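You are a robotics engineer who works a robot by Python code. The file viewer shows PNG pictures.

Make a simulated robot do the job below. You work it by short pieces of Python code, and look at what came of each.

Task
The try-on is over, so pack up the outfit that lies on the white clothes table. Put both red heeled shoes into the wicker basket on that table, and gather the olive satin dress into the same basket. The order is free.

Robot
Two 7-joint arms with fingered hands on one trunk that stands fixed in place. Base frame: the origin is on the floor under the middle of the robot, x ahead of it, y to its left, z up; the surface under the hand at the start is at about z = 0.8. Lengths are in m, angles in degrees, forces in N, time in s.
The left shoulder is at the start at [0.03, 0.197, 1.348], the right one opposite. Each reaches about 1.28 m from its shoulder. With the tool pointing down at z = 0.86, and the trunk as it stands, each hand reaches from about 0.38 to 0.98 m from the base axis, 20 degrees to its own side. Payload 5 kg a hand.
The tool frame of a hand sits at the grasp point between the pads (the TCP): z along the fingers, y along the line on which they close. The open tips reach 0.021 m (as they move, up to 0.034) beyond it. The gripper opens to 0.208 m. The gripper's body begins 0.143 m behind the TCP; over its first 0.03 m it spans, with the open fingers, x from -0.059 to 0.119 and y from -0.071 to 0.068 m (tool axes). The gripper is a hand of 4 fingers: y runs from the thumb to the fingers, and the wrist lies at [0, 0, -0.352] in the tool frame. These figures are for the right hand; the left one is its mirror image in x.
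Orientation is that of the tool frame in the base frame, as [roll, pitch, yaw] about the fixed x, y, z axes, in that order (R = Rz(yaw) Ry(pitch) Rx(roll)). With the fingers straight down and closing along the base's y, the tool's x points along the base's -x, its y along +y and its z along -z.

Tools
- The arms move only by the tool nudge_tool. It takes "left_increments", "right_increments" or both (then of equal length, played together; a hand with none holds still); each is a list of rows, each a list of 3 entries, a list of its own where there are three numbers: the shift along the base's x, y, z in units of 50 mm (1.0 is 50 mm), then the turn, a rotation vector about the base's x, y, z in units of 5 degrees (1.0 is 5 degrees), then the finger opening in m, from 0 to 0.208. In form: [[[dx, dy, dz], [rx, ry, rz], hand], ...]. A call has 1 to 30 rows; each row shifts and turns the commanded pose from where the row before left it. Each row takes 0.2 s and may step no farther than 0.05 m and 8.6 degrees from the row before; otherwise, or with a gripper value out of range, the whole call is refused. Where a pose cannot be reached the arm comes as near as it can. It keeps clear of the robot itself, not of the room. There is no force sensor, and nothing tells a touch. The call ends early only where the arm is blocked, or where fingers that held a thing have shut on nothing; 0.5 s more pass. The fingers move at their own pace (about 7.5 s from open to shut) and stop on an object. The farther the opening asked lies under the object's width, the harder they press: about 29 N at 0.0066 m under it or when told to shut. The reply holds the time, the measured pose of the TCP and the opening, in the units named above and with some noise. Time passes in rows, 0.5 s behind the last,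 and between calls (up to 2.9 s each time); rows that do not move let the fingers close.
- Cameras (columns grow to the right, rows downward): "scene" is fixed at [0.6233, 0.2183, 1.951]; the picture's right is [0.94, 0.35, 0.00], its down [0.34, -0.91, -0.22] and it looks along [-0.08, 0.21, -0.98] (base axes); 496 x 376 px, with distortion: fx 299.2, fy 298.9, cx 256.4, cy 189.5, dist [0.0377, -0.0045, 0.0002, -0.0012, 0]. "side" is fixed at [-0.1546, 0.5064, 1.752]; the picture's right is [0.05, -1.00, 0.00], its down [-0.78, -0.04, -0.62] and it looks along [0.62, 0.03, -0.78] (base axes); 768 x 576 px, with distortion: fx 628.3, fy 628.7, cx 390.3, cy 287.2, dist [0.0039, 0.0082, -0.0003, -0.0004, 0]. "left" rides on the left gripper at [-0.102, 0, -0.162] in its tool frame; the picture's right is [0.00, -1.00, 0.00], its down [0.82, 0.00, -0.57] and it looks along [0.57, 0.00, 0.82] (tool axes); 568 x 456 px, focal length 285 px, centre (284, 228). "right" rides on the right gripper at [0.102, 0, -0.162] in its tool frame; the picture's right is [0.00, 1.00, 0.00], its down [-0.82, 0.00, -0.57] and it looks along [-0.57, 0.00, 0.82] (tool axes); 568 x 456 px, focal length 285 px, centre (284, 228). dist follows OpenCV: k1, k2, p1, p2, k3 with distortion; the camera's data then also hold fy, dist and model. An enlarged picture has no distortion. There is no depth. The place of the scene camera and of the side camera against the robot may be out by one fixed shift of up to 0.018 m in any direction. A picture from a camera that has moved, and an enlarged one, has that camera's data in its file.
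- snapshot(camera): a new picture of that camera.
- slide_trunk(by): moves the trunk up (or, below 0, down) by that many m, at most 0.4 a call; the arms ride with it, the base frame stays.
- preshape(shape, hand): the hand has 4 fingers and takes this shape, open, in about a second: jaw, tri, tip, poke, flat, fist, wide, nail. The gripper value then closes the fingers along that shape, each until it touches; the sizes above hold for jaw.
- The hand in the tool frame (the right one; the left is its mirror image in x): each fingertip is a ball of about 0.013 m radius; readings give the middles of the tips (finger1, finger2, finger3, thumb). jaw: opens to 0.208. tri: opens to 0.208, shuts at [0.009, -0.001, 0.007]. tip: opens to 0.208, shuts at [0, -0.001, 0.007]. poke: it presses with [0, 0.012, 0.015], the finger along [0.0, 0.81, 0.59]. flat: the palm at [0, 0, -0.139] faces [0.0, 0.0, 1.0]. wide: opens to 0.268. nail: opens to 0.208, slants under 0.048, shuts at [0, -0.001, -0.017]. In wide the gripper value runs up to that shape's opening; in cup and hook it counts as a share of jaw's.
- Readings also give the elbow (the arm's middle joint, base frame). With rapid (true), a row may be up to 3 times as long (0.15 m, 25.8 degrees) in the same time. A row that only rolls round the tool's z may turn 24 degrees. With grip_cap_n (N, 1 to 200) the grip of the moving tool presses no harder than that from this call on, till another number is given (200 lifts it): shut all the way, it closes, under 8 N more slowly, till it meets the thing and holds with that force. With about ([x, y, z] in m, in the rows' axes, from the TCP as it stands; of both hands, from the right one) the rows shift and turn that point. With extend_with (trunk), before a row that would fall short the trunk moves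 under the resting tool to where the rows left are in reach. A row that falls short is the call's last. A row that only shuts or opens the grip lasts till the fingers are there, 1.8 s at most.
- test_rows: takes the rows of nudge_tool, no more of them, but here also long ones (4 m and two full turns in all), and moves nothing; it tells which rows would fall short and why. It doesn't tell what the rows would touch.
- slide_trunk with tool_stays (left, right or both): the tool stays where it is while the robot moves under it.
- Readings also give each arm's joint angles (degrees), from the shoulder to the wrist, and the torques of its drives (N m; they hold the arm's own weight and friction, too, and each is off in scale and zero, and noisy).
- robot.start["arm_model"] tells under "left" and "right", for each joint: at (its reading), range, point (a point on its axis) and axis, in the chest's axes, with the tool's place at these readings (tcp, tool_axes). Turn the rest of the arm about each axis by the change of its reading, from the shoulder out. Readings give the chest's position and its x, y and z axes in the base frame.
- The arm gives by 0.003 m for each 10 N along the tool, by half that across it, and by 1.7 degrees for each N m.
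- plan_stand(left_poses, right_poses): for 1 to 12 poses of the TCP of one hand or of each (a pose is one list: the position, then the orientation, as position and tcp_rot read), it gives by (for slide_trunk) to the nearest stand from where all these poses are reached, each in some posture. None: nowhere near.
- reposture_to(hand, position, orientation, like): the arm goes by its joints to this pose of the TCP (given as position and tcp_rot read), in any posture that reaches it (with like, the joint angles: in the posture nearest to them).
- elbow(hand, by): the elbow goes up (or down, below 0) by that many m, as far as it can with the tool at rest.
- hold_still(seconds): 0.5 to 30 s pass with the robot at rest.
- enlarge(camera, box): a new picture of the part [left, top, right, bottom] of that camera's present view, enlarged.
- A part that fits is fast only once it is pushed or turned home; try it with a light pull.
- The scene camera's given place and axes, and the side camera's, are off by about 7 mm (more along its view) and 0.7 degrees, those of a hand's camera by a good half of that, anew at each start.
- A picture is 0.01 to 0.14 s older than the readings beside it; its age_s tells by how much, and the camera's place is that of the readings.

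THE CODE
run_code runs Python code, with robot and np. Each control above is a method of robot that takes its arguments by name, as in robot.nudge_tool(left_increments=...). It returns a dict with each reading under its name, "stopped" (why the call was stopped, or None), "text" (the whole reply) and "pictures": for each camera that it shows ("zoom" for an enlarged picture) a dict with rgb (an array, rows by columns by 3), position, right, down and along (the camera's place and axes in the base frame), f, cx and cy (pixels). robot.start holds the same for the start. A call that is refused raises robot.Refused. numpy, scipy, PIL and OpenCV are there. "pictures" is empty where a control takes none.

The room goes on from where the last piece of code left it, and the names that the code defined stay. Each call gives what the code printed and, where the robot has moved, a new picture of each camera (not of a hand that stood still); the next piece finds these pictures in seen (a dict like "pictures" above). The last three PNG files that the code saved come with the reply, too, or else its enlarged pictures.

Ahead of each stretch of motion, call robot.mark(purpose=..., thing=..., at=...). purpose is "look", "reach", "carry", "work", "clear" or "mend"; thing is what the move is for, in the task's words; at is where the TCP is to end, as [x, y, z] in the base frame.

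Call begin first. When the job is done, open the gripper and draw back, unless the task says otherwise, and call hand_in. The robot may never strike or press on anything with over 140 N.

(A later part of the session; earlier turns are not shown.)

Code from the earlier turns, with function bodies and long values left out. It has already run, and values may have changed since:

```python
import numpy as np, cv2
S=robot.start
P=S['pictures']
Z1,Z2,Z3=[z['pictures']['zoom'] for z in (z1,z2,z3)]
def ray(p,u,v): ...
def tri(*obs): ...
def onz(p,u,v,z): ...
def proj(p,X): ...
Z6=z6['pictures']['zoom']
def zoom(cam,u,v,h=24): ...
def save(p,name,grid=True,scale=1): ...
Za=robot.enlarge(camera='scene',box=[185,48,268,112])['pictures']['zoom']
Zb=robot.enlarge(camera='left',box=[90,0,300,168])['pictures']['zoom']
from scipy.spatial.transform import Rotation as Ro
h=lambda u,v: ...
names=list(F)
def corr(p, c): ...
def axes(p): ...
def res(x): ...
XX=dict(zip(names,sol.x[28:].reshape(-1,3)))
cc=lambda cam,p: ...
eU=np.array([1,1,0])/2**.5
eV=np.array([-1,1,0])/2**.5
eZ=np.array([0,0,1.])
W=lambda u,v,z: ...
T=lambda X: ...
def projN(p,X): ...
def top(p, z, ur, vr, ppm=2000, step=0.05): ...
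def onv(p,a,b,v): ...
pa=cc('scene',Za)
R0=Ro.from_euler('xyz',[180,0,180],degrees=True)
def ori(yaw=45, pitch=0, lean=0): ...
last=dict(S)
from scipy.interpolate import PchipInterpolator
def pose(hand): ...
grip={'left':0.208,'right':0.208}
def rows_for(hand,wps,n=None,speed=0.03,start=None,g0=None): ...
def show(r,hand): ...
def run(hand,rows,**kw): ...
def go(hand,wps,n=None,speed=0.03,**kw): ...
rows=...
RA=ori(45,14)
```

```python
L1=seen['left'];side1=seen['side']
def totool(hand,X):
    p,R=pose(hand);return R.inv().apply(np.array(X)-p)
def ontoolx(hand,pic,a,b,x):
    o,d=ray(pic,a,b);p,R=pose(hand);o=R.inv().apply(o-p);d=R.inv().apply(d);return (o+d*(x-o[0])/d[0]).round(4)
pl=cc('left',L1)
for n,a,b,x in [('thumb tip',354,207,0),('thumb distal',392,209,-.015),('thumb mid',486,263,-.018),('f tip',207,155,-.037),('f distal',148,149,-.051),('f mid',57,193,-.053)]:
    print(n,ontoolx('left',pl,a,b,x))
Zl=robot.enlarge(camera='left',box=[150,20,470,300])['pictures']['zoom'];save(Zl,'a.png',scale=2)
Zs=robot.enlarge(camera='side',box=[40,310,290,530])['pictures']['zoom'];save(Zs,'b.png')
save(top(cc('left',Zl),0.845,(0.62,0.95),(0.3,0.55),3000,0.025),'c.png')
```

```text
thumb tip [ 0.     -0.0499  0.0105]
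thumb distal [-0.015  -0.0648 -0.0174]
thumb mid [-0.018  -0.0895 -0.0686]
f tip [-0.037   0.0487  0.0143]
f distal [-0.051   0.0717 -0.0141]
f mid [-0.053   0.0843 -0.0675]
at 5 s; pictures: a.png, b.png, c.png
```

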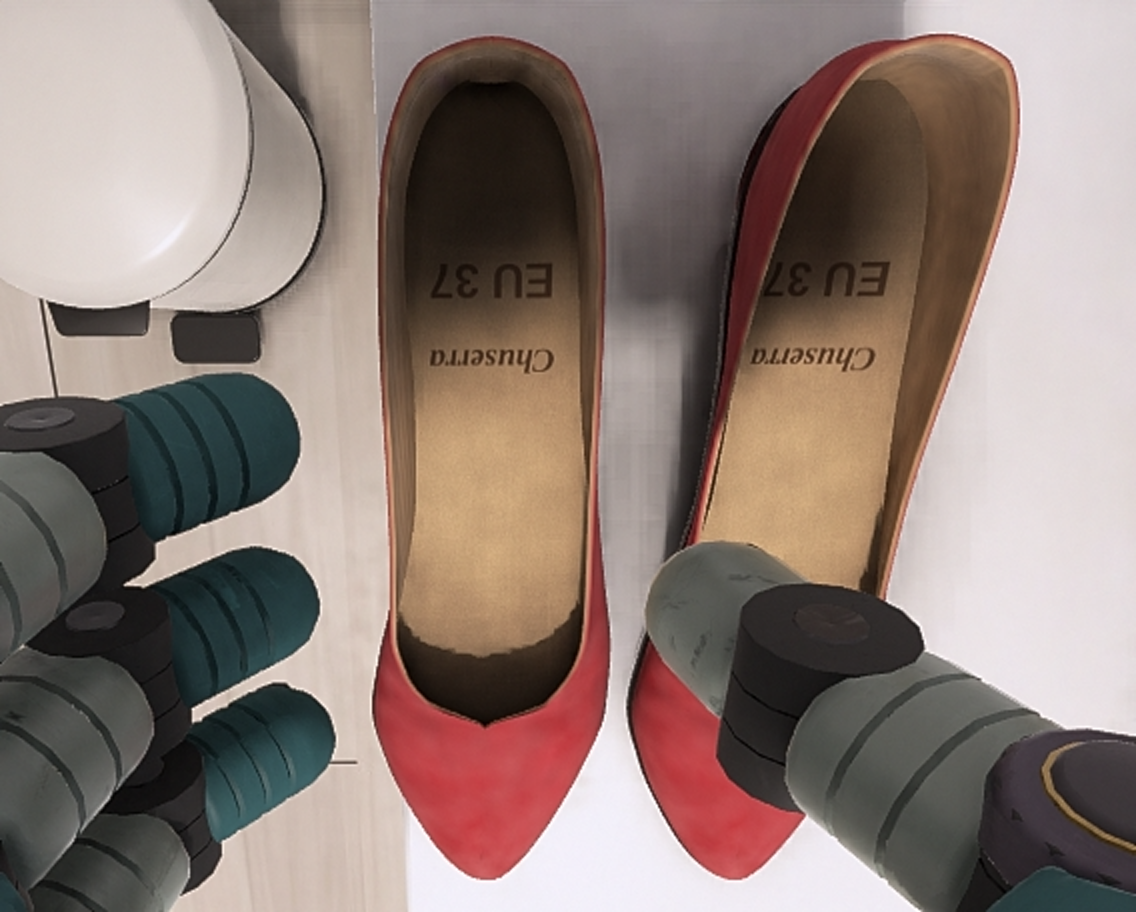

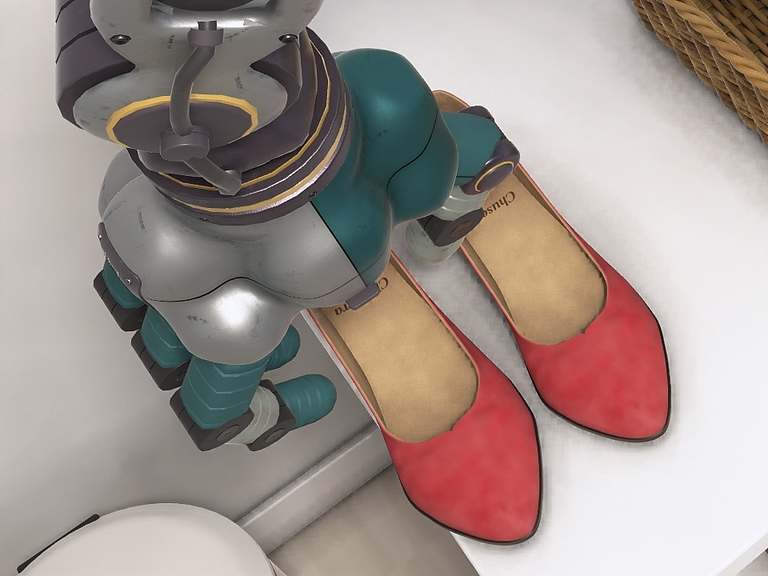

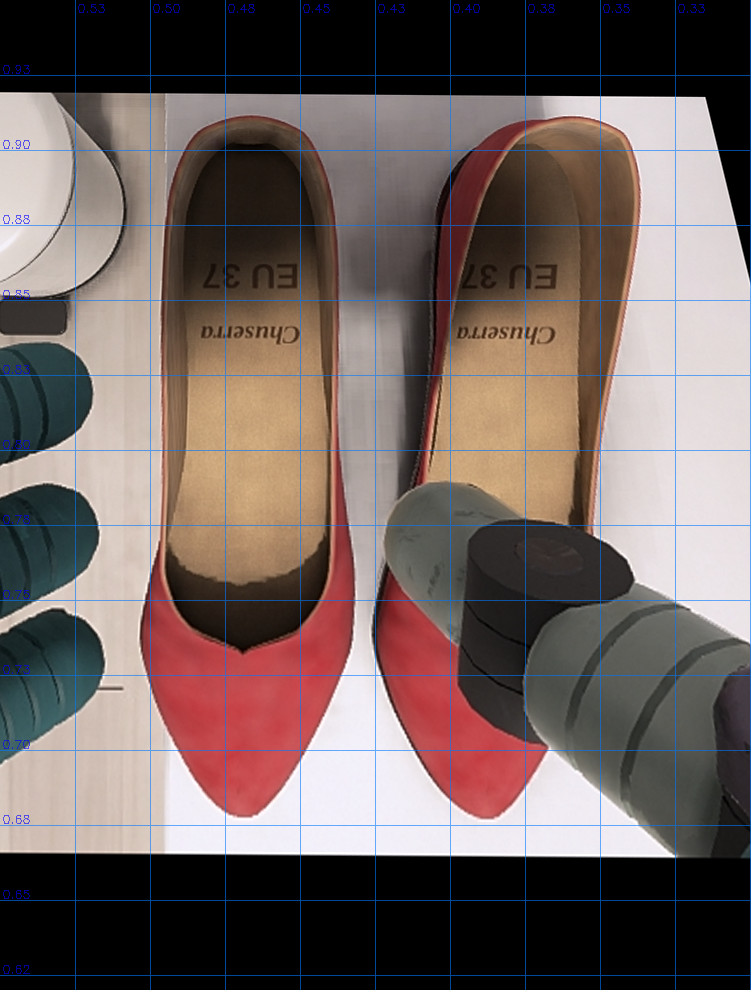

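```python
RA=ori(45,22,5)
gA=W(0.835,0.424,0.847)-RA.apply([0,-0.0484,0.0063]);print(T(gA))
robot.mark(purpose='reach',thing='outer red heeled shoe',at=gA.tolist())
r=go('left',[(gA+W(-0.012,-0.001,0.035),RA,0.066),(gA,RA,0.066)],n=8)
```

```text
[0.8326 0.4727 0.8486]
t 7.5 stopped None uvz [0.8334 0.4738 0.8494] [-174.5, 21.7, -133.0] w 0.0655
 tips [[-0.0375, 0.0462, 0.0079], [-0.0002, 0.0456, 0.0073], [0.0373, 0.0455, 0.008], [0.0002, -0.0483, 0.006]]
 q [84.3, 39.0, 5.0, 95.8, 46.2, 15.2, 9.3] tau [-3.6, -57.86, 2.44, -12.09, 0.68, 0.08, 0.16] elbow [0.0683, 0.6277, 1.5553]
at 7 s; pictures: scene, left, side
```

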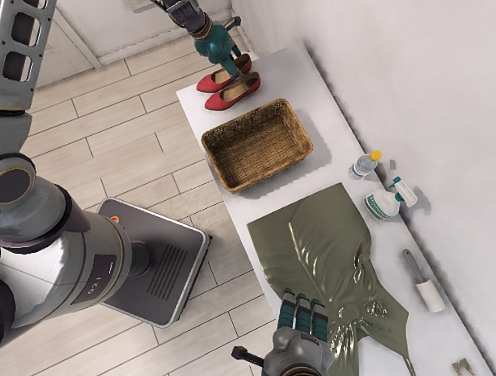

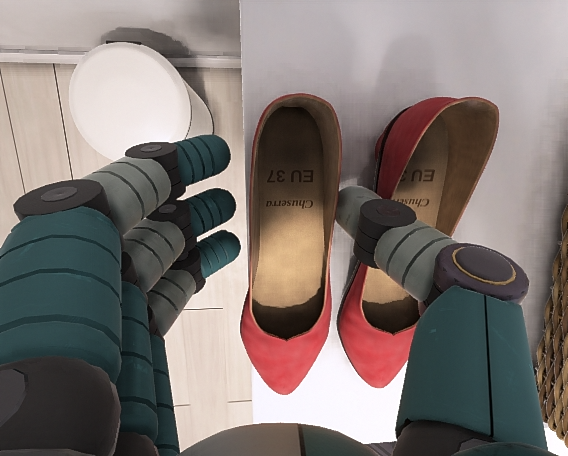

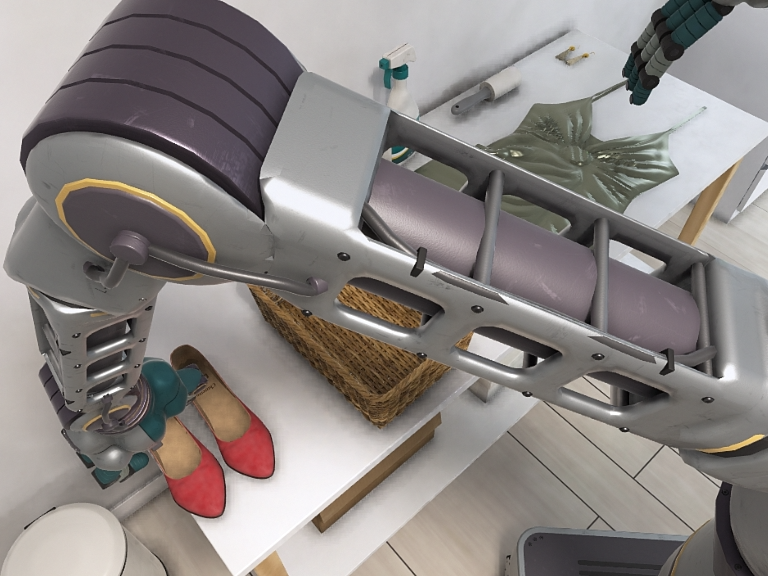

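```python
L2=seen['left']
d=(W(0,-0.0042,-0.001)/0.05/2).tolist()
r=run('left',[[d,[0,0,0],0.04],[d,[0,0,0],0.04],[[0,0,0],[0,0,0],0.04],[[0,0,0],[0,0,0],0.04]],grip_cap_n=18)
```

```text
t 8.7 stopped None uvz [0.8325 0.4689 0.8481] [-174.7, 21.7, -132.9] w 0.0533
 tips [[-0.0367, 0.0359, 0.0066], [0.0004, 0.0395, 0.0077], [0.037, 0.0408, 0.0089], [-0.0003, -0.0405, 0.0051]]
 q [84.4, 38.9, 5.4, 96.4, 46.5, 14.5, 9.0] tau [-2.63, -57.25, 4.3, -12.72, 0.7, 0.03, 0.03] elbow [0.0667, 0.626, 1.56]
at 9 s; pictures: scene, left, side
```

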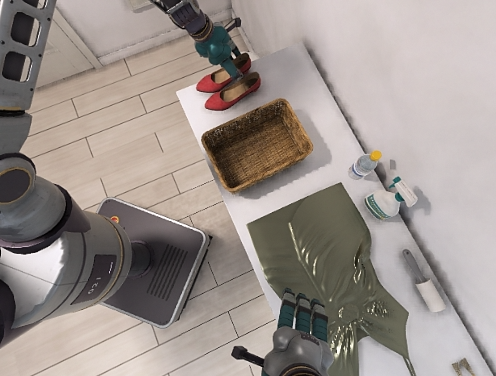

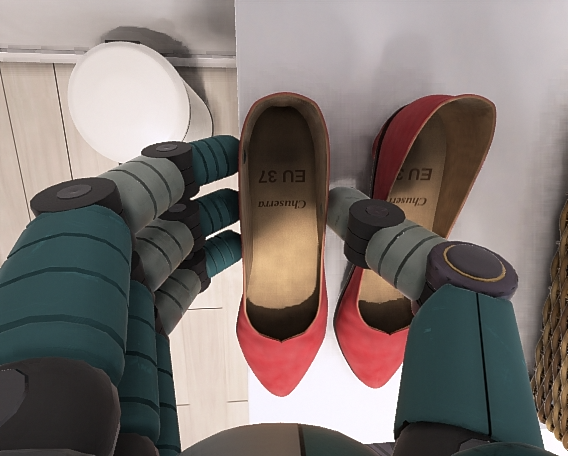

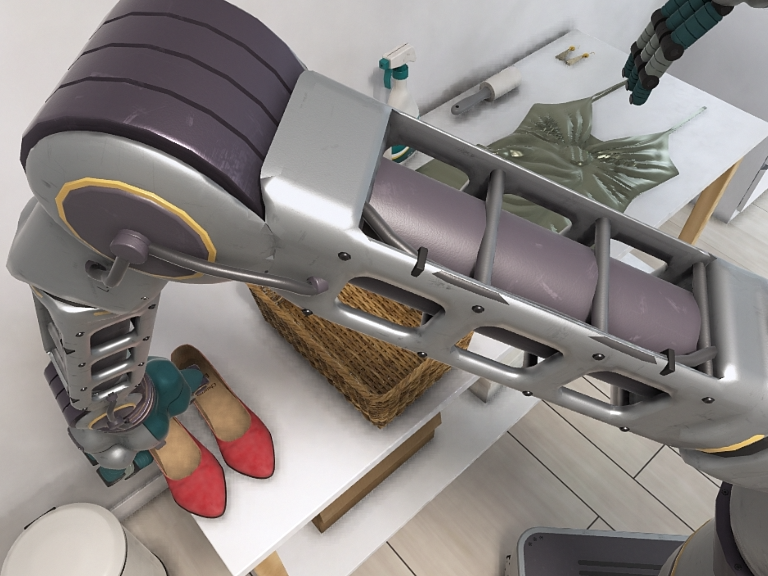

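```python
L3=seen['left'];gpA,gRA=pose('left')
robot.mark(purpose='carry',thing='outer red heeled shoe',at=W(0.845,0.06,0.863).tolist())
r=go('left',[(gpA+W(0,0.002,0.07),None,None)],n=6)
```

```text
t 10.3 stopped None uvz [0.8343 0.4721 0.9166] [-174.7, 22.0, -132.9] w 0.0538
 tips [[-0.0367, 0.0359, 0.0066], [0.0004, 0.0395, 0.0077], [0.037, 0.0408, 0.0089], [-0.0003, -0.0405, 0.0051]]
 q [80.9, 31.9, 0.7, 98.8, 44.4, 19.0, 13.5] tau [-4.0, -58.94, 2.73, -14.44, 0.73, 0.16, 0.16] elbow [0.0741, 0.5975, 1.6123]
at 10 s; pictures: scene, left, side
```

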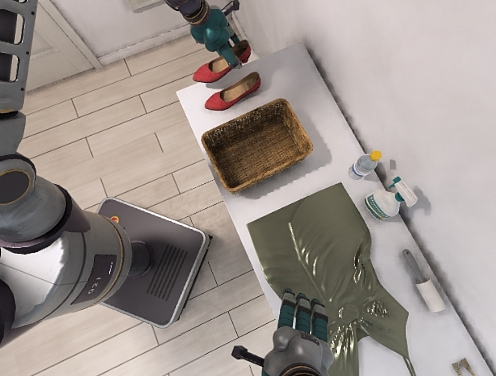

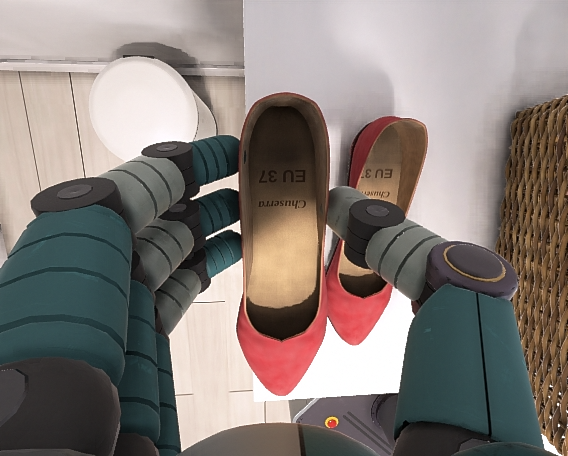

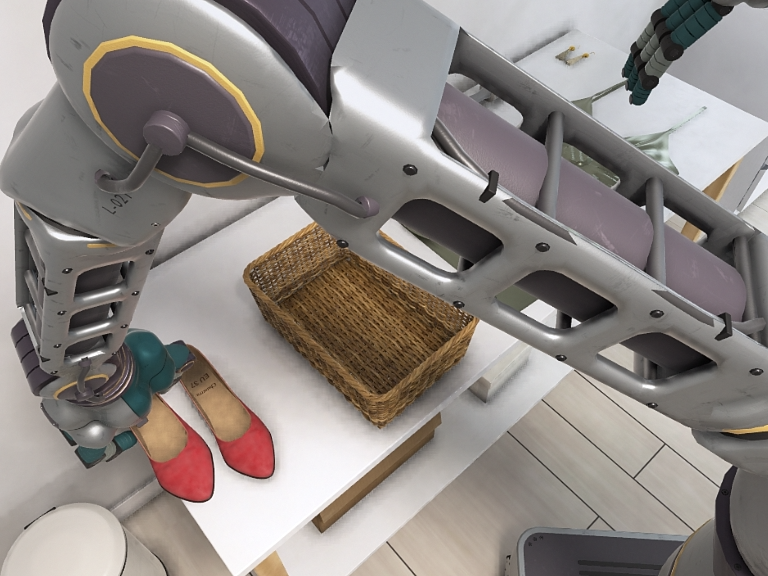

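```python
bc=W(0.764,0.102,0);byaw=2.3;Rb=Ro.from_euler('z',45+byaw,degrees=True)
toB=lambda X:Rb.inv().apply(np.array(X)-bc);fromB=lambda a,b,z:bc+Rb.apply([a,b,z])
def shoe_pts(vc):
    st=[(0.652,.004,.807,.815),(0.68,.024,.803,.822),(0.722,.040,.801,.826),(0.76,.034,.804,.829),(0.80,.029,.813,.84),(0.835,.028,.824,.858),(0.87,.027,.835,.882),(0.89,.019,.838,.893),(0.899,.004,.84,.897)]
    pts=[W(u,vc+s*w,z) for u,w,a,b in st for s in(-1,1) for z in (a,b)]
    pts+=[W(u,vc+s*.014,.801) for u in(.862,.89) for s in (-1,1)]
    return np.array(pts)
shoeT=gRA.inv().apply(shoe_pts(0.4675)-gpA)
def hand_sph(w):
    k=(0.07-w)/2;out=[]
    def chain(ps):
        for (a,ra),(b,rb) in zip(ps[:-1],ps[1:]):
            for t in np.linspace(0,1,5): out.append(np.r_[np.array(a)*(1-t)+np.array(b)*t,ra*(1-t)+rb*t])
    chain([([0,-.0504+k,.006],.013),([0,-.066+k*.85,-.017],.015),([0,-.0895+k*.5,-.069],.019),([0,-.055,-.145],.02)])
    for x in(-.037,0,.037): chain([([x,.048-k,.008],.013),([x,.072-k*.85,-.014],.015),([x,.086-k*.5,-.068],.017),([x,.05,-.14],.02)])
    return np.array(out)
def clear(p,R,w=0.066,sT=None):
    sT=shoeT if sT is None else sT
    def wall(Q,r):
        t=np.clip((Q[:,2]-.808)/.115,0,1);ha=.152+.015*t;hb=.098+.014*t
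        da=ha-abs(Q[:,0]);db=hb-abs(Q[:,1]);up=np.maximum(0,Q[:,2]-.93)
        f=lambda d:np.where(up>0,np.hypot(np.maximum(d,0),up),d)-r
        return round(f(da).min(),4),round(f(db).min(),4),round((Q[:,2]-r).min(),4)
    H=hand_sph(w);Q=toB(R.apply(sT)+p)
    print('shoe (end,side,low)',wall(Q,0),'hand',wall(toB(R.apply(H[:,:3])+p),H[:,3]),'fore',Q[[8,10]].round(3).tolist(),'heel',Q[-2:].round(3).tolist())
def placeR(tilt,yaw=0,R=None,dp=0):
    return Ro.from_euler('z',byaw+yaw,degrees=True)*Ro.from_rotvec(-np.radians(dp)*eV)*Ro.from_rotvec(-np.radians(tilt)*eU)*(gRA if R is None else R)
for tilt,b in [(12,-.03),(15,-.036),(18,-.039)]:
    clear(fromB(0.078,b,0.865),placeR(tilt,0,dp=-2))
RpA=placeR(17,0,dp=-2);ppA=fromB(0.078,-0.038,0.864)
rows=rows_for('left',[(W(0.834,0.42,0.995),None,None),(W(0.834,0.29,1.025),placeR(5),None),(fromB(0.072,0.02,1.015),placeR(14),None),(fromB(0.072,-0.032,0.96),RpA,None),(ppA,RpA,None)])
print(len(rows),robot.test_rows(left_increments=rows)['text'])
save(np.hstack([top(cc(c,p),0.808,(0.53,1.0),(-0.1,0.3),1500) for c,p in (('side',side1),('scene',Z2))]),'b.png')
```

```text
shoe (end,side,low) (np.float64(0.0138), np.float64(0.0206), np.float64(0.8143)) hand (np.float64(0.0304), np.float64(0.0025), np.float64(0.8195)) fore [[-0.034, -0.08, 0.831], [-0.034, -0.002, 0.815]] heel [[0.134, -0.055, 0.82], [0.134, -0.027, 0.814]]
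shoe (end,side,low) (np.float64(0.0138), np.float64(0.013), np.float64(0.8134)) hand (np.float64(0.0301), np.float64(0.0007), np.float64(0.8176)) fore [[-0.034, -0.088, 0.834], [-0.034, -0.011, 0.813]] heel [[0.134, -0.063, 0.822], [0.134, -0.036, 0.814]]
shoe (end,side,low) (np.float64(0.0138), np.float64(0.0086), np.float64(0.8122)) hand (np.float64(0.0299), np.float64(0.0013), np.float64(0.8157)) fore [[-0.034, -0.093, 0.837], [-0.034, -0.017, 0.812]] heel [[0.134, -0.068, 0.823], [0.134, -0.042, 0.814]]
21 every row is in reach
left fingertips at the last pose, as now bent (base frame): [[0.547, 0.693, 0.858], [0.526, 0.666, 0.844], [0.505, 0.638, 0.831], [0.58, 0.616, 0.877]]
at 10 s; pictures: scene, side, b.png
```

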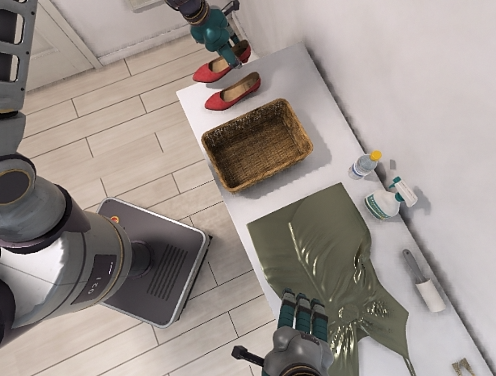

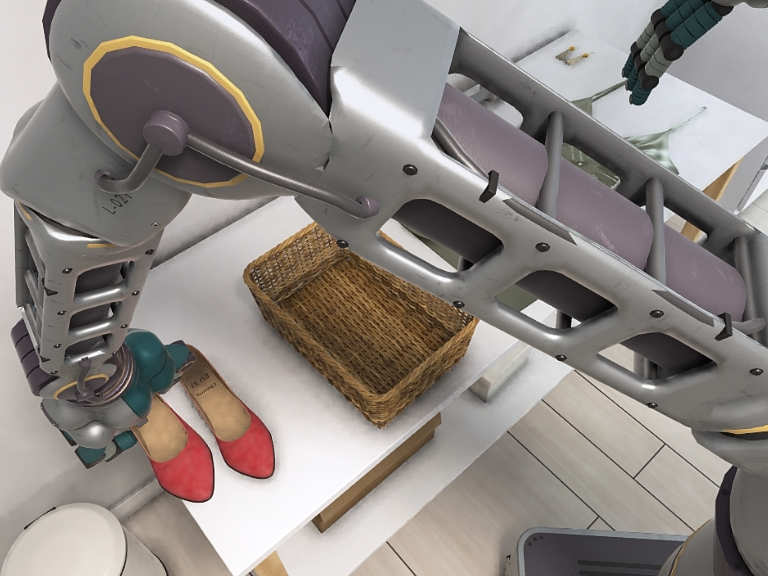

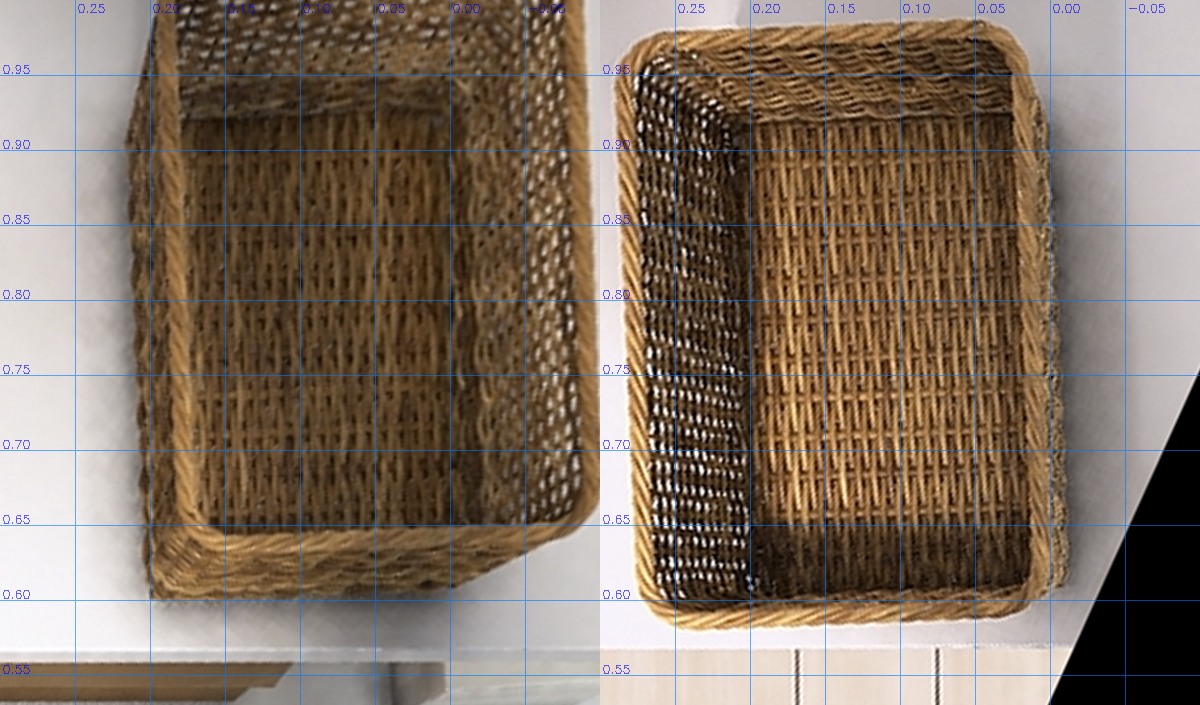

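```python
robot.mark(purpose='carry',thing='outer red heeled shoe',at=ppA.tolist())
r=go('left',[(W(0.834,0.42,0.995),None,None),(W(0.834,0.29,1.025),placeR(5),None),(fromB(0.072,0.02,1.015),placeR(14),None),(fromB(0.074,-0.03,0.955),RpA,None)])
```

```text
t 14.4 stopped None uvz [0.8373 0.0719 0.9565] [-156.9, 18.0, -124.0] w 0.054
 tips [[-0.0367, 0.0359, 0.0066], [0.0002, 0.0382, 0.0082], [0.037, 0.0408, 0.0089], [-0.0003, -0.0405, 0.0051]]
 q [66.4, 28.0, 16.9, 116.5, 54.9, 4.9, 29.5] tau [-9.93, -48.45, 8.34, -11.58, 0.53, 1.39, 0.21] elbow [0.1472, 0.5504, 1.6484]
at 14 s; pictures: scene, left, side
```

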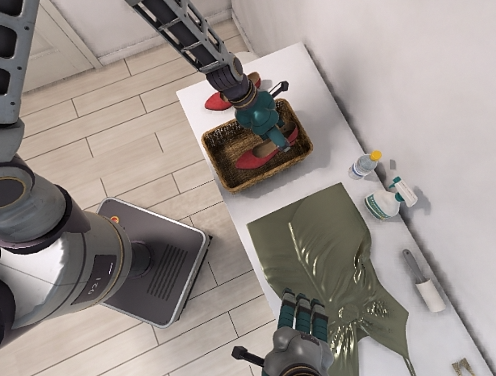

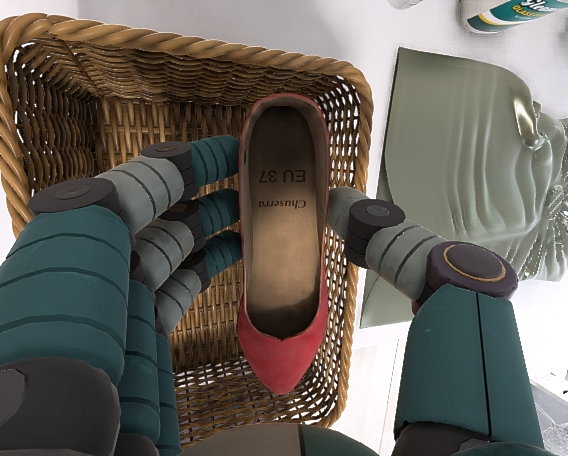

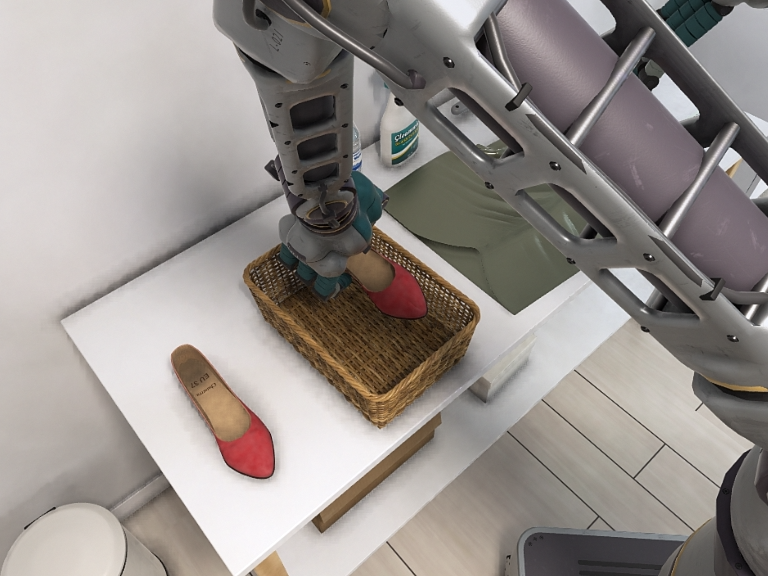

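```python
L4=seen['left'];pl=cc('left',L4)
for n,a,b in [('right rim inner',362,130),('right rim inner',345,330),('far rim inner',200,57),('left rim inner',17,150)]:
    print(n,toB(onz(pl,a,b,0.925)).round(4))
for n,a,b in [('floor far',210,101),('floor near',200,371)]:
    print(n,toB(onz(pl,a,b,0.808)).round(4))
print(T(onz(pl,399,47,0.805)),T(onz(pl,360,328,0.805)))
clear(ppA,RpA)
```

```text
right rim inner [ 0.1326 -0.1128  0.925 ]
right rim inner [-0.056  -0.1115  0.925 ]
far rim inner [0.1711 0.0138 0.925 ]
left rim inner [0.1135 0.1148 0.925 ]
floor far [ 0.1638 -0.008   0.808 ]
floor near [-0.1594  0.0217  0.808 ]
[ 1.0186 -0.1357  0.805 ] [ 0.6145 -0.1323  0.805 ]
shoe (end,side,low) (np.float64(0.0137), np.float64(0.0099), np.float64(0.8116)) hand (np.float64(0.0299), np.float64(0.001), np.float64(0.8153)) fore [[-0.034, -0.091, 0.835], [-0.034, -0.015, 0.812]] heel [[0.134, -0.066, 0.821], [0.134, -0.04, 0.813]]
at 14 s; pictures: none, as the robot has not moved
```

```python
ppA=fromB(0.080,-0.037,0.864)
robot.mark(purpose='carry',thing='outer red heeled shoe',at=ppA.tolist())
r=go('left',[(ppA,RpA,None)],n=8)
```

```text
t 16.2 stopped None uvz [0.8488 0.0709 0.8661] [-156.8, 18.0, -124.3] w 0.054
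 tips [[-0.0367, 0.0359, 0.0066], [0.0002, 0.0382, 0.0082], [0.037, 0.0408, 0.0089], [-0.0003, -0.0405, 0.0051]]
 q [76.6, 41.4, 28.6, 111.9, 51.3, -4.0, 24.8] tau [-9.74, -51.75, 14.0, -6.31, -0.13, 1.61, 0.15] elbow [0.1289, 0.6196, 1.5494]
at 16 s; pictures: scene, left, side
```

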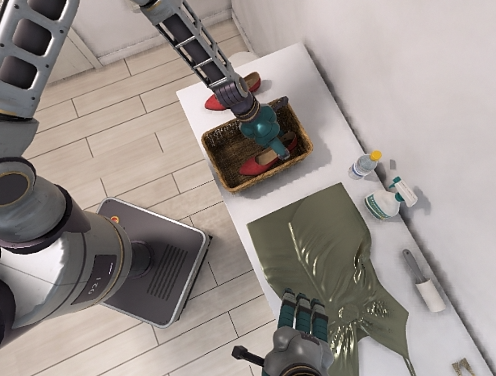

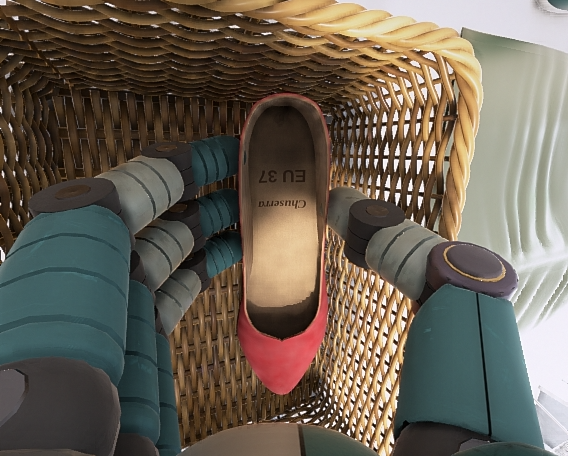

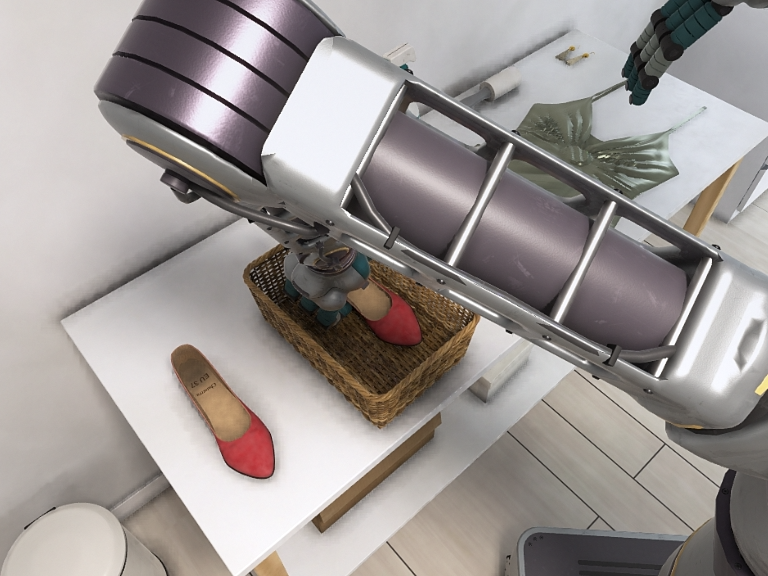

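```python
p,R=pose('left')
robot.mark(purpose='clear',thing='outer red heeled shoe',at=(p+W(0,0.003,-0.002)).tolist())
d=(W(0,0.003,-0.002)/0.05/2).tolist()
r=run('left',[[d,[0,0,0],0.07],[d,[0,0,0],0.07],[[0,0,0],[0,0,0],0.07]])
```

```text
t 17.3 stopped None uvz [0.8478 0.0745 0.8628] [-156.8, 18.0, -124.1] w 0.0689
 tips [[-0.0371, 0.0448, 0.008], [-0.0005, 0.0468, 0.0089], [0.0372, 0.0484, 0.0092], [0.0, -0.0495, 0.0064]]
 q [76.8, 41.7, 28.6, 111.8, 51.1, -3.9, 24.7] tau [-8.43, -50.47, 12.7, -8.15, -0.13, 1.0, 0.18] elbow [0.1271, 0.6212, 1.5489]
at 17 s; pictures: scene, left, side
```

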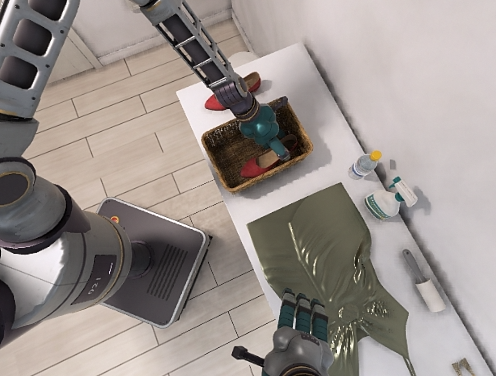

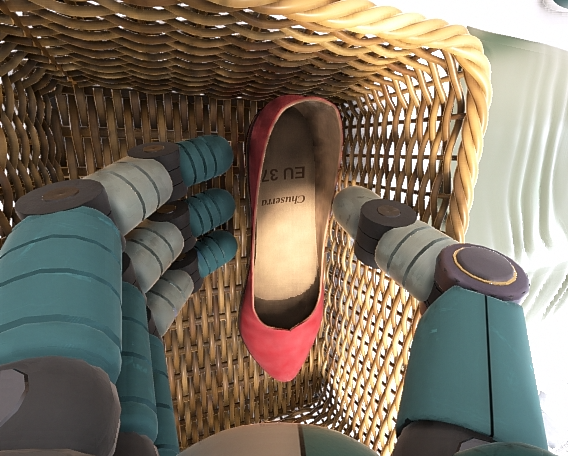

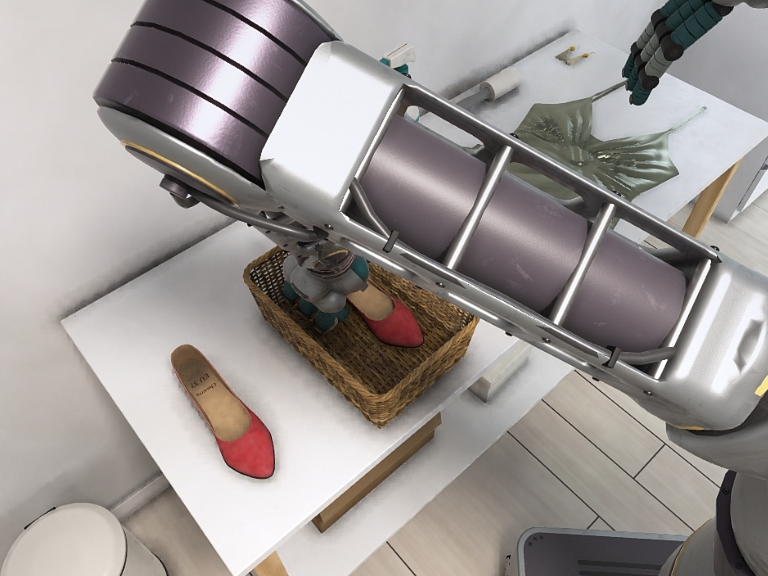

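```python
p,R=pose('left')
RB=ori(45,22,-5);gB=W(0.833,0.3785,0.8475)
up=p+W(-0.015,0.0,0.07)
robot.mark(purpose='clear',thing='outer red heeled shoe',at=up.tolist())
r=go('left',[(up,None,0.07)],n=5)
L5=r['pictures'].get('left')
robot.mark(purpose='reach',thing='second red heeled shoe',at=gB.tolist())
r=go('left',[(W(0.82,0.125,0.995),ori(46,22,12),0.08),(W(0.81,0.30,0.995),ori(45,22,-2),0.08),(W(0.815,0.3785,0.925),RB,0.08),(gB,RB,0.08)])
```

```text
t 18.8 stopped None uvz [0.833  0.0729 0.9341] [-156.9, 18.1, -124.4] w 0.0713
 tips [[-0.0368, 0.0468, 0.0082], [0.0003, 0.0484, 0.0074], [0.0365, 0.0474, 0.0082], [0.0, -0.0511, 0.0054]]
 q [73.0, 31.4, 24.0, 116.9, 54.0, 1.2, 27.0] tau [-8.93, -47.56, 11.41, -9.53, 0.17, 1.18, 0.15] elbow [0.1301, 0.5808, 1.6207]
t 22.7 stopped None uvz [0.8299 0.3774 0.8442] [174.7, 21.7, -136.9] w 0.0804
 tips [[-0.0379, 0.0531, 0.008], [0.0005, 0.0527, 0.0078], [0.0378, 0.0522, 0.0078], [-0.0006, -0.056, 0.004]]
 q [74.6, 36.5, 6.7, 108.6, 37.1, -7.3, 22.6] tau [-6.53, -53.49, 5.18, -10.79, -0.31, -1.45, 0.2] elbow [0.1155, 0.6048, 1.5794]
at 23 s; pictures: scene, left, side
```

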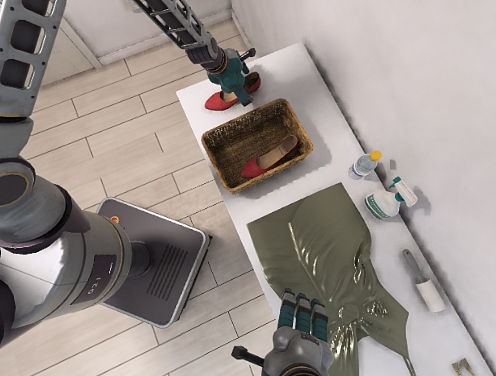

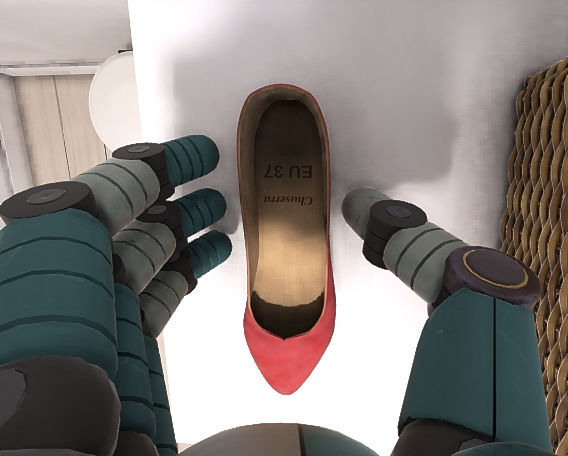

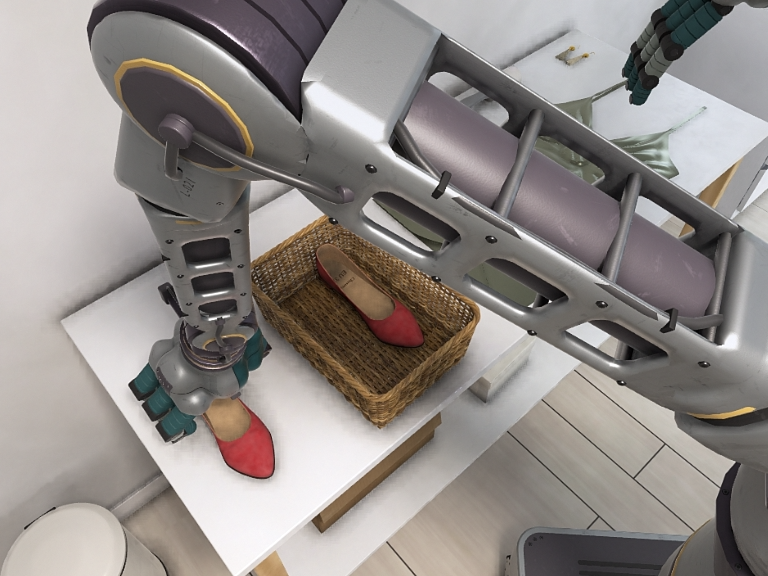

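```python
r=run('left',[[[0,0,0],[0,0,0],0.04]]*2,grip_cap_n=18)
gpB,gRB=pose('left')
Zs=robot.enlarge(camera='side',box=[290,225,450,365])['pictures']['zoom']
Zq=robot.enlarge(camera='scene',box=[195,90,325,200])['pictures']['zoom']
save(np.hstack([top(cc(c,p),0.845,(0.58,0.97),(-0.03,0.24),2000) for c,p in (('side',Zs),('scene',Zq))]),'b.png')
shoeTB=gRB.inv().apply(shoe_pts(0.378)-gpB)
for tilt,b in [(8,.025),(12,.031),(15,.035)]:
    Rp=placeR(-tilt,0,gRB,-2);pp=fromB(0.05,b,0.862)
    clear(pp,Rp,sT=shoeTB);H=hand_sph(0.068);print(toB(Rp.apply(H[[0,4],:3])+pp).round(3))
```

```text
t 24.4 stopped None uvz [0.83   0.3776 0.844 ] [174.6, 21.6, -137.2] w 0.0532
 tips [[-0.0371, 0.0376, 0.0076], [0.0004, 0.038, 0.0082], [0.037, 0.0381, 0.0081], [-0.0005, -0.0418, 0.005]]
 q [74.4, 36.4, 6.4, 108.6, 37.2, -7.2, 22.5] tau [-6.69, -54.87, 4.5, -9.69, -0.05, -1.1, 0.07] elbow [0.1228, 0.6079, 1.5813]
shoe (end,side,low) (np.float64(0.0258), np.float64(0.0295), np.float64(0.8155)) hand (np.float64(0.06), np.float64(-0.0022), np.float64(0.8326)) fore [[-0.06, -0.008, 0.818], [-0.059, 0.071, 0.829]] heel [[0.108, 0.018, 0.815], [0.109, 0.045, 0.819]]
[[ 0.051 -0.022  0.845]
 [ 0.044 -0.042  0.863]]
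shoe (end,side,low) (np.float64(0.0259), np.float64(0.0215), np.float64(0.815)) hand (np.float64(0.0602), np.float64(-0.0064), np.float64(0.8294)) fore [[-0.06, 0.001, 0.816], [-0.059, 0.079, 0.832]] heel [[0.108, 0.027, 0.815], [0.109, 0.054, 0.821]]
[[ 0.051 -0.015  0.842]
 [ 0.043 -0.036  0.858]]
shoe (end,side,low) (np.float64(0.0259), np.float64(0.0161), np.float64(0.814)) hand (np.float64(0.0605), np.float64(-0.0088), np.float64(0.8271)) fore [[-0.06, 0.008, 0.814], [-0.059, 0.085, 0.835]] heel [[0.108, 0.033, 0.815], [0.109, 0.06, 0.822]]
[[ 0.051 -0.01   0.84 ]
 [ 0.043 -0.032  0.855]]
at 24 s; pictures: scene, left, side, b.png
```

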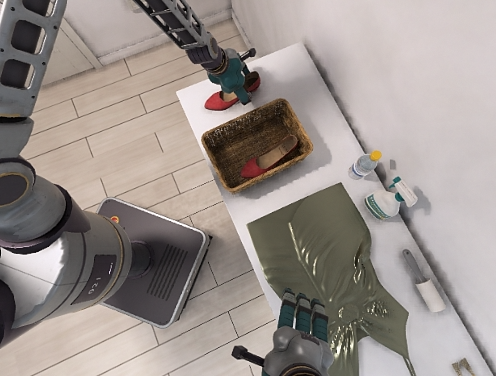

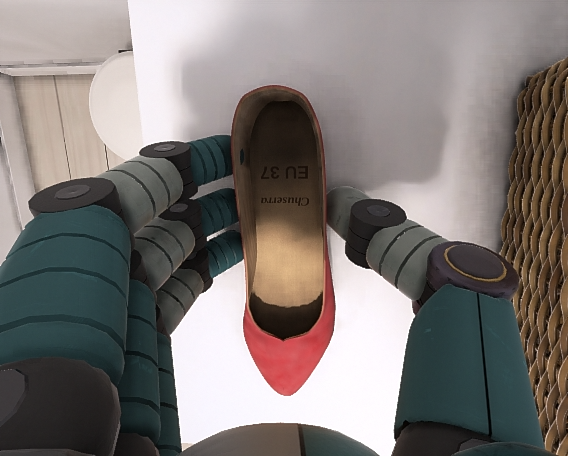

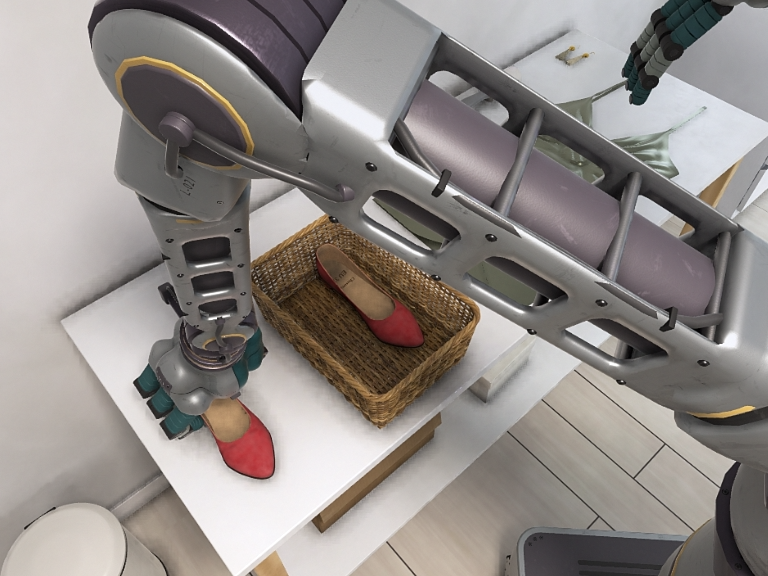

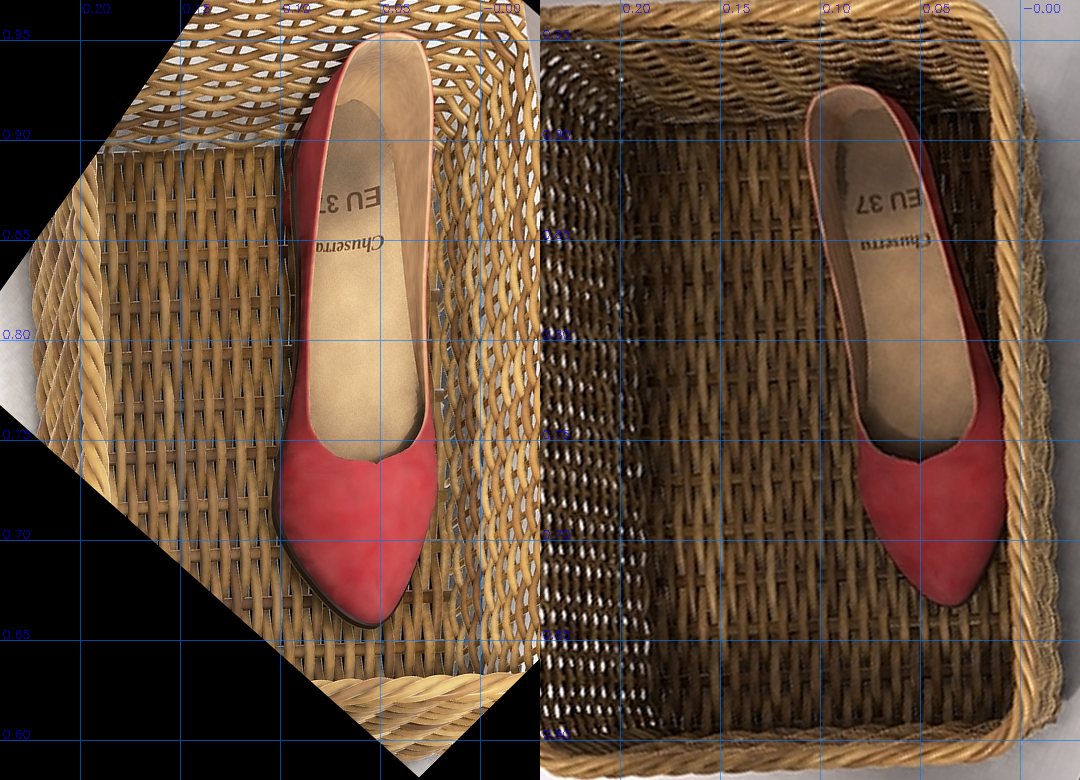

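```python
from scipy.optimize import minimize
def shoe_dense():
    st=np.array([(0.652,.004,.807,.815),(0.68,.024,.803,.818),(0.722,.040,.801,.820),(0.76,.033,.804,.828),(0.78,.030,.809,.831),(0.805,.028,.813,.841),(0.835,.028,.824,.858),(0.87,.027,.835,.882),(0.89,.019,.838,.893),(0.899,.004,.84,.897)])
    out=[]
    for u in np.linspace(.652,.899,60):
        w,a,b=[np.interp(u,st[:,0],st[:,k]) for k in(1,2,3)]
        out+=[W(u-0.724,s*w,z-0.801) for s in(-1,1) for z in np.linspace(a,b,4)]
    out+=[W(u-.724,s*.014,0) for u in(.862,.89) for s in (-1,1)]
    return np.array(out)
SD=shoe_dense()
Apts=Ro.from_euler('z',5.3,degrees=True).apply(SD)+W(0.739,0.051,0.812)
BT=gRB.inv().apply(Ro.from_euler('z',1.0,degrees=True).apply(SD)+W(0.724,0.3785,0.801)-gpB)
comT=gRB.inv().apply(W(0.79,0.379,0.828)-gpB)
def wallc(Q,r):
    t=np.clip((Q[:,2]-.812)/.111,0,1);ha=.153+.015*t;hb=.099+.0145*t
    up=np.maximum(0,Q[:,2]-.926);f=lambda d:np.where(up>0,np.hypot(np.maximum(d,0),up),d)-r
    return min(f(ha-abs(Q[:,0])).min(),f(hb-abs(Q[:,1])).min())
from scipy.spatial.distance import cdist
H=hand_sph(0.064)
def ev(x):
    a,b,z,tilt,yaw,dp=x;Rp=placeR(-tilt,yaw,gRB,dp);pp=fromB(a,b,z)
    Hs=Rp.apply(H[:,:3])+pp;Bs=Rp.apply(BT)+pp
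    return np.array([wallc(toB(Hs),H[:,3]),wallc(toB(Bs),0)-.003,(cdist(Hs,Apts)-H[:,3:]).min(),cdist(Bs,Apts).min()-.005,Bs[:,2].min()-.812]),(Rp.apply(comT)+pp)[2]-.839
rng=np.random.default_rng(0);lo=np.array([.025,.015,.855,5,-8,-10]);hi=np.array([.085,.05,.885,17,10,2])
best=None
def sc(x):
    c,dr=ev(x);return dr+8*np.maximum(0,0.001-c).sum()
from scipy.optimize import differential_evolution
o=differential_evolution(sc,list(zip(lo,hi)),maxiter=40,popsize=10,seed=1,polish=False)
print(o.x.round(4),ev(o.x))
```

```text
[ 0.0268  0.0152  0.8596  5.6144 -5.8806 -0.0088] (array([0.00151057, 0.00113963, 0.00103039, 0.00101675, 0.00107157]), np.float64(0.0047820126512087))
at 24 s; pictures: none, as the robot has not moved
```

```python
H=np.vstack([hand_sph(0.064),hand_sph(0.053)])
lo=np.array([.022,.018,.855,0,-8,-12]);hi=np.array([.085,.05,.885,17,10,2])
o=differential_evolution(sc,list(zip(lo,hi)),maxiter=50,popsize=10,seed=1,polish=False)
print(o.x.round(4),ev(o.x))
for x in ([.03,.023,.871,6,-4,-5],[.03,.027,.872,9,-3,-5],[.03,.03,.872,12,-3,-5]):
    print(x,ev(x));clear(fromB(*x[:3]),placeR(-x[3],x[4],gRB,x[5]),0.064,shoeTB)
```

```text
[ 0.0256  0.0184  0.8687  5.101  -2.7022  1.9641] (array([0.00112956, 0.00098416, 0.00137215, 0.00110622, 0.00687269]), np.float64(0.012521662098769482))
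[0.03, 0.023, 0.871, 6, -4, -5] (array([-0.00160174,  0.00497033,  0.00101287,  0.00836907,  0.01008833]), np.float64(0.01978090117404918))
shoe (end,side,low) (np.float64(0.0073), np.float64(0.0268), np.float64(0.8218)) hand (np.float64(0.0772), np.float64(-0.0032), np.float64(0.8433)) fore [[-0.084, -0.004, 0.834], [-0.078, 0.075, 0.842]] heel [[0.085, 0.01, 0.822], [0.087, 0.038, 0.825]]
[0.03, 0.027, 0.872, 9, -3, -5] (array([-0.0021715 ,  0.00502922, -0.00123461,  0.01301133,  0.01085384]), np.float64(0.02096247131646345))
shoe (end,side,low) (np.float64(0.0074), np.float64(0.0232), np.float64(0.8223)) hand (np.float64(0.0781), np.float64(-0.0034), np.float64(0.842)) fore [[-0.083, 0.001, 0.833], [-0.078, 0.079, 0.845]] heel [[0.085, 0.017, 0.822], [0.087, 0.045, 0.827]]
[0.03, 0.03, 0.872, 12, -3, -5] (array([-0.00375791,  0.00515967, -0.00255854,  0.01668693,  0.01073968]), np.float64(0.021186591464975257))
shoe (end,side,low) (np.float64(0.0075), np.float64(0.0187), np.float64(0.8221)) hand (np.float64(0.0783), np.float64(-0.005), np.float64(0.8397)) fore [[-0.083, 0.006, 0.831], [-0.078, 0.084, 0.848]] heel [[0.086, 0.023, 0.822], [0.087, 0.05, 0.828]]
at 24 s; pictures: none, as the robot has not moved
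```

```python
xB=[.031,.021,.869,6,-3,3];print(ev(xB))
RpB=placeR(-xB[3],xB[4],gRB,xB[5]);ppB=fromB(*xB[:3])
robot.mark(purpose='carry',thing='second red heeled shoe',at=ppB.tolist())
r=go('left',[(gpB+W(0,0,0.07),None,None),(W(0.822,0.355,0.995),None,None),(W(0.81,0.25,1.02),placeR(-3,-2,gRB,0),None),(fromB(0.033,0.04,1.0),RpB,None),(fromB(0.032,0.02,0.95),RpB,None)],speed=0.027)
```

```text
(array([-0.00070359,  0.00690627, -0.00163304,  0.00294298,  0.0046926 ]), np.float64(0.012162576241285916))
t 28.5 stopped None uvz [0.7962 0.1256 0.9498] [167.9, 24.6, -140.2] w 0.0527
 tips [[-0.0371, 0.0376, 0.0076], [0.0004, 0.038, 0.0082], [0.037, 0.0381, 0.0081], [-0.0005, -0.0418, 0.005]]
 q [4.3, 34.2, -42.1, 126.7, 33.3, -12.5, 62.0] tau [-13.43, -35.75, -4.59, -9.35, -0.02, -2.76, 0.08] elbow [0.3213, 0.3732, 1.6818]
at 28 s; pictures: scene, left, side
```

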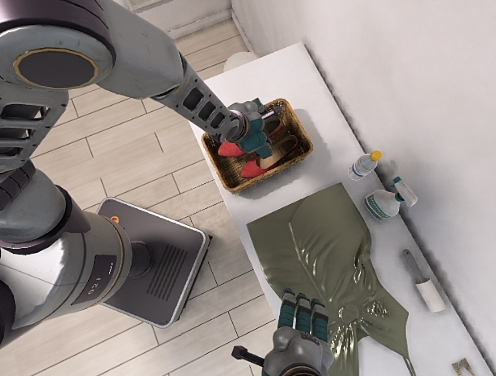

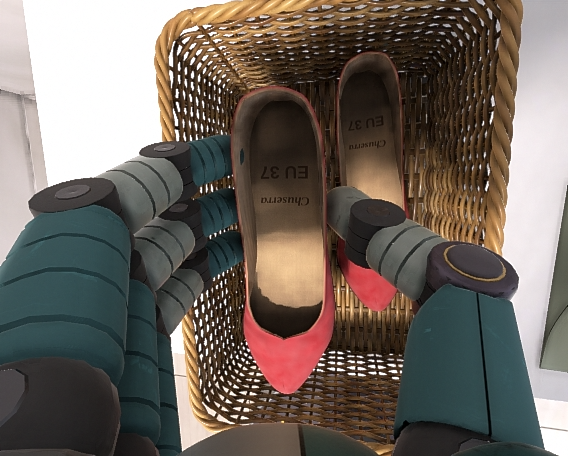

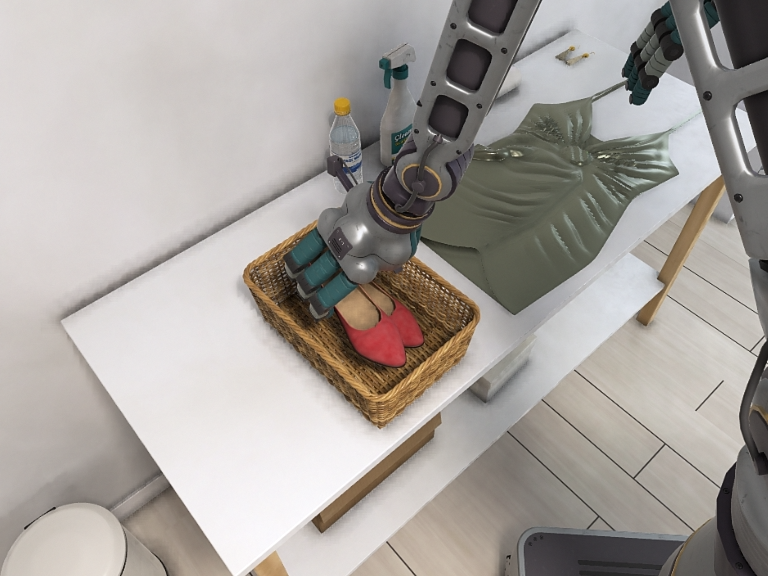

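```python
robot.mark(purpose='carry',thing='second red heeled shoe',at=ppB.tolist())
r=go('left',[(ppB,RpB,None)],n=8)
```

```text
t 30.5 stopped None uvz [0.7931 0.1212 0.8753] [168.8, 24.9, -139.9] w 0.0533
 tips [[-0.0373, 0.0381, 0.0074], [-0.001, 0.0391, 0.0078], [0.0364, 0.0407, 0.0085], [0.0001, -0.0401, 0.005]]
 q [16.0, 40.9, -30.9, 124.5, 25.6, -20.2, 69.7] tau [-11.04, -35.99, -2.23, -4.43, 0.02, -0.97, -0.11] elbow [0.3507, 0.4214, 1.6254]
at 30 s; pictures: scene, left, side
```

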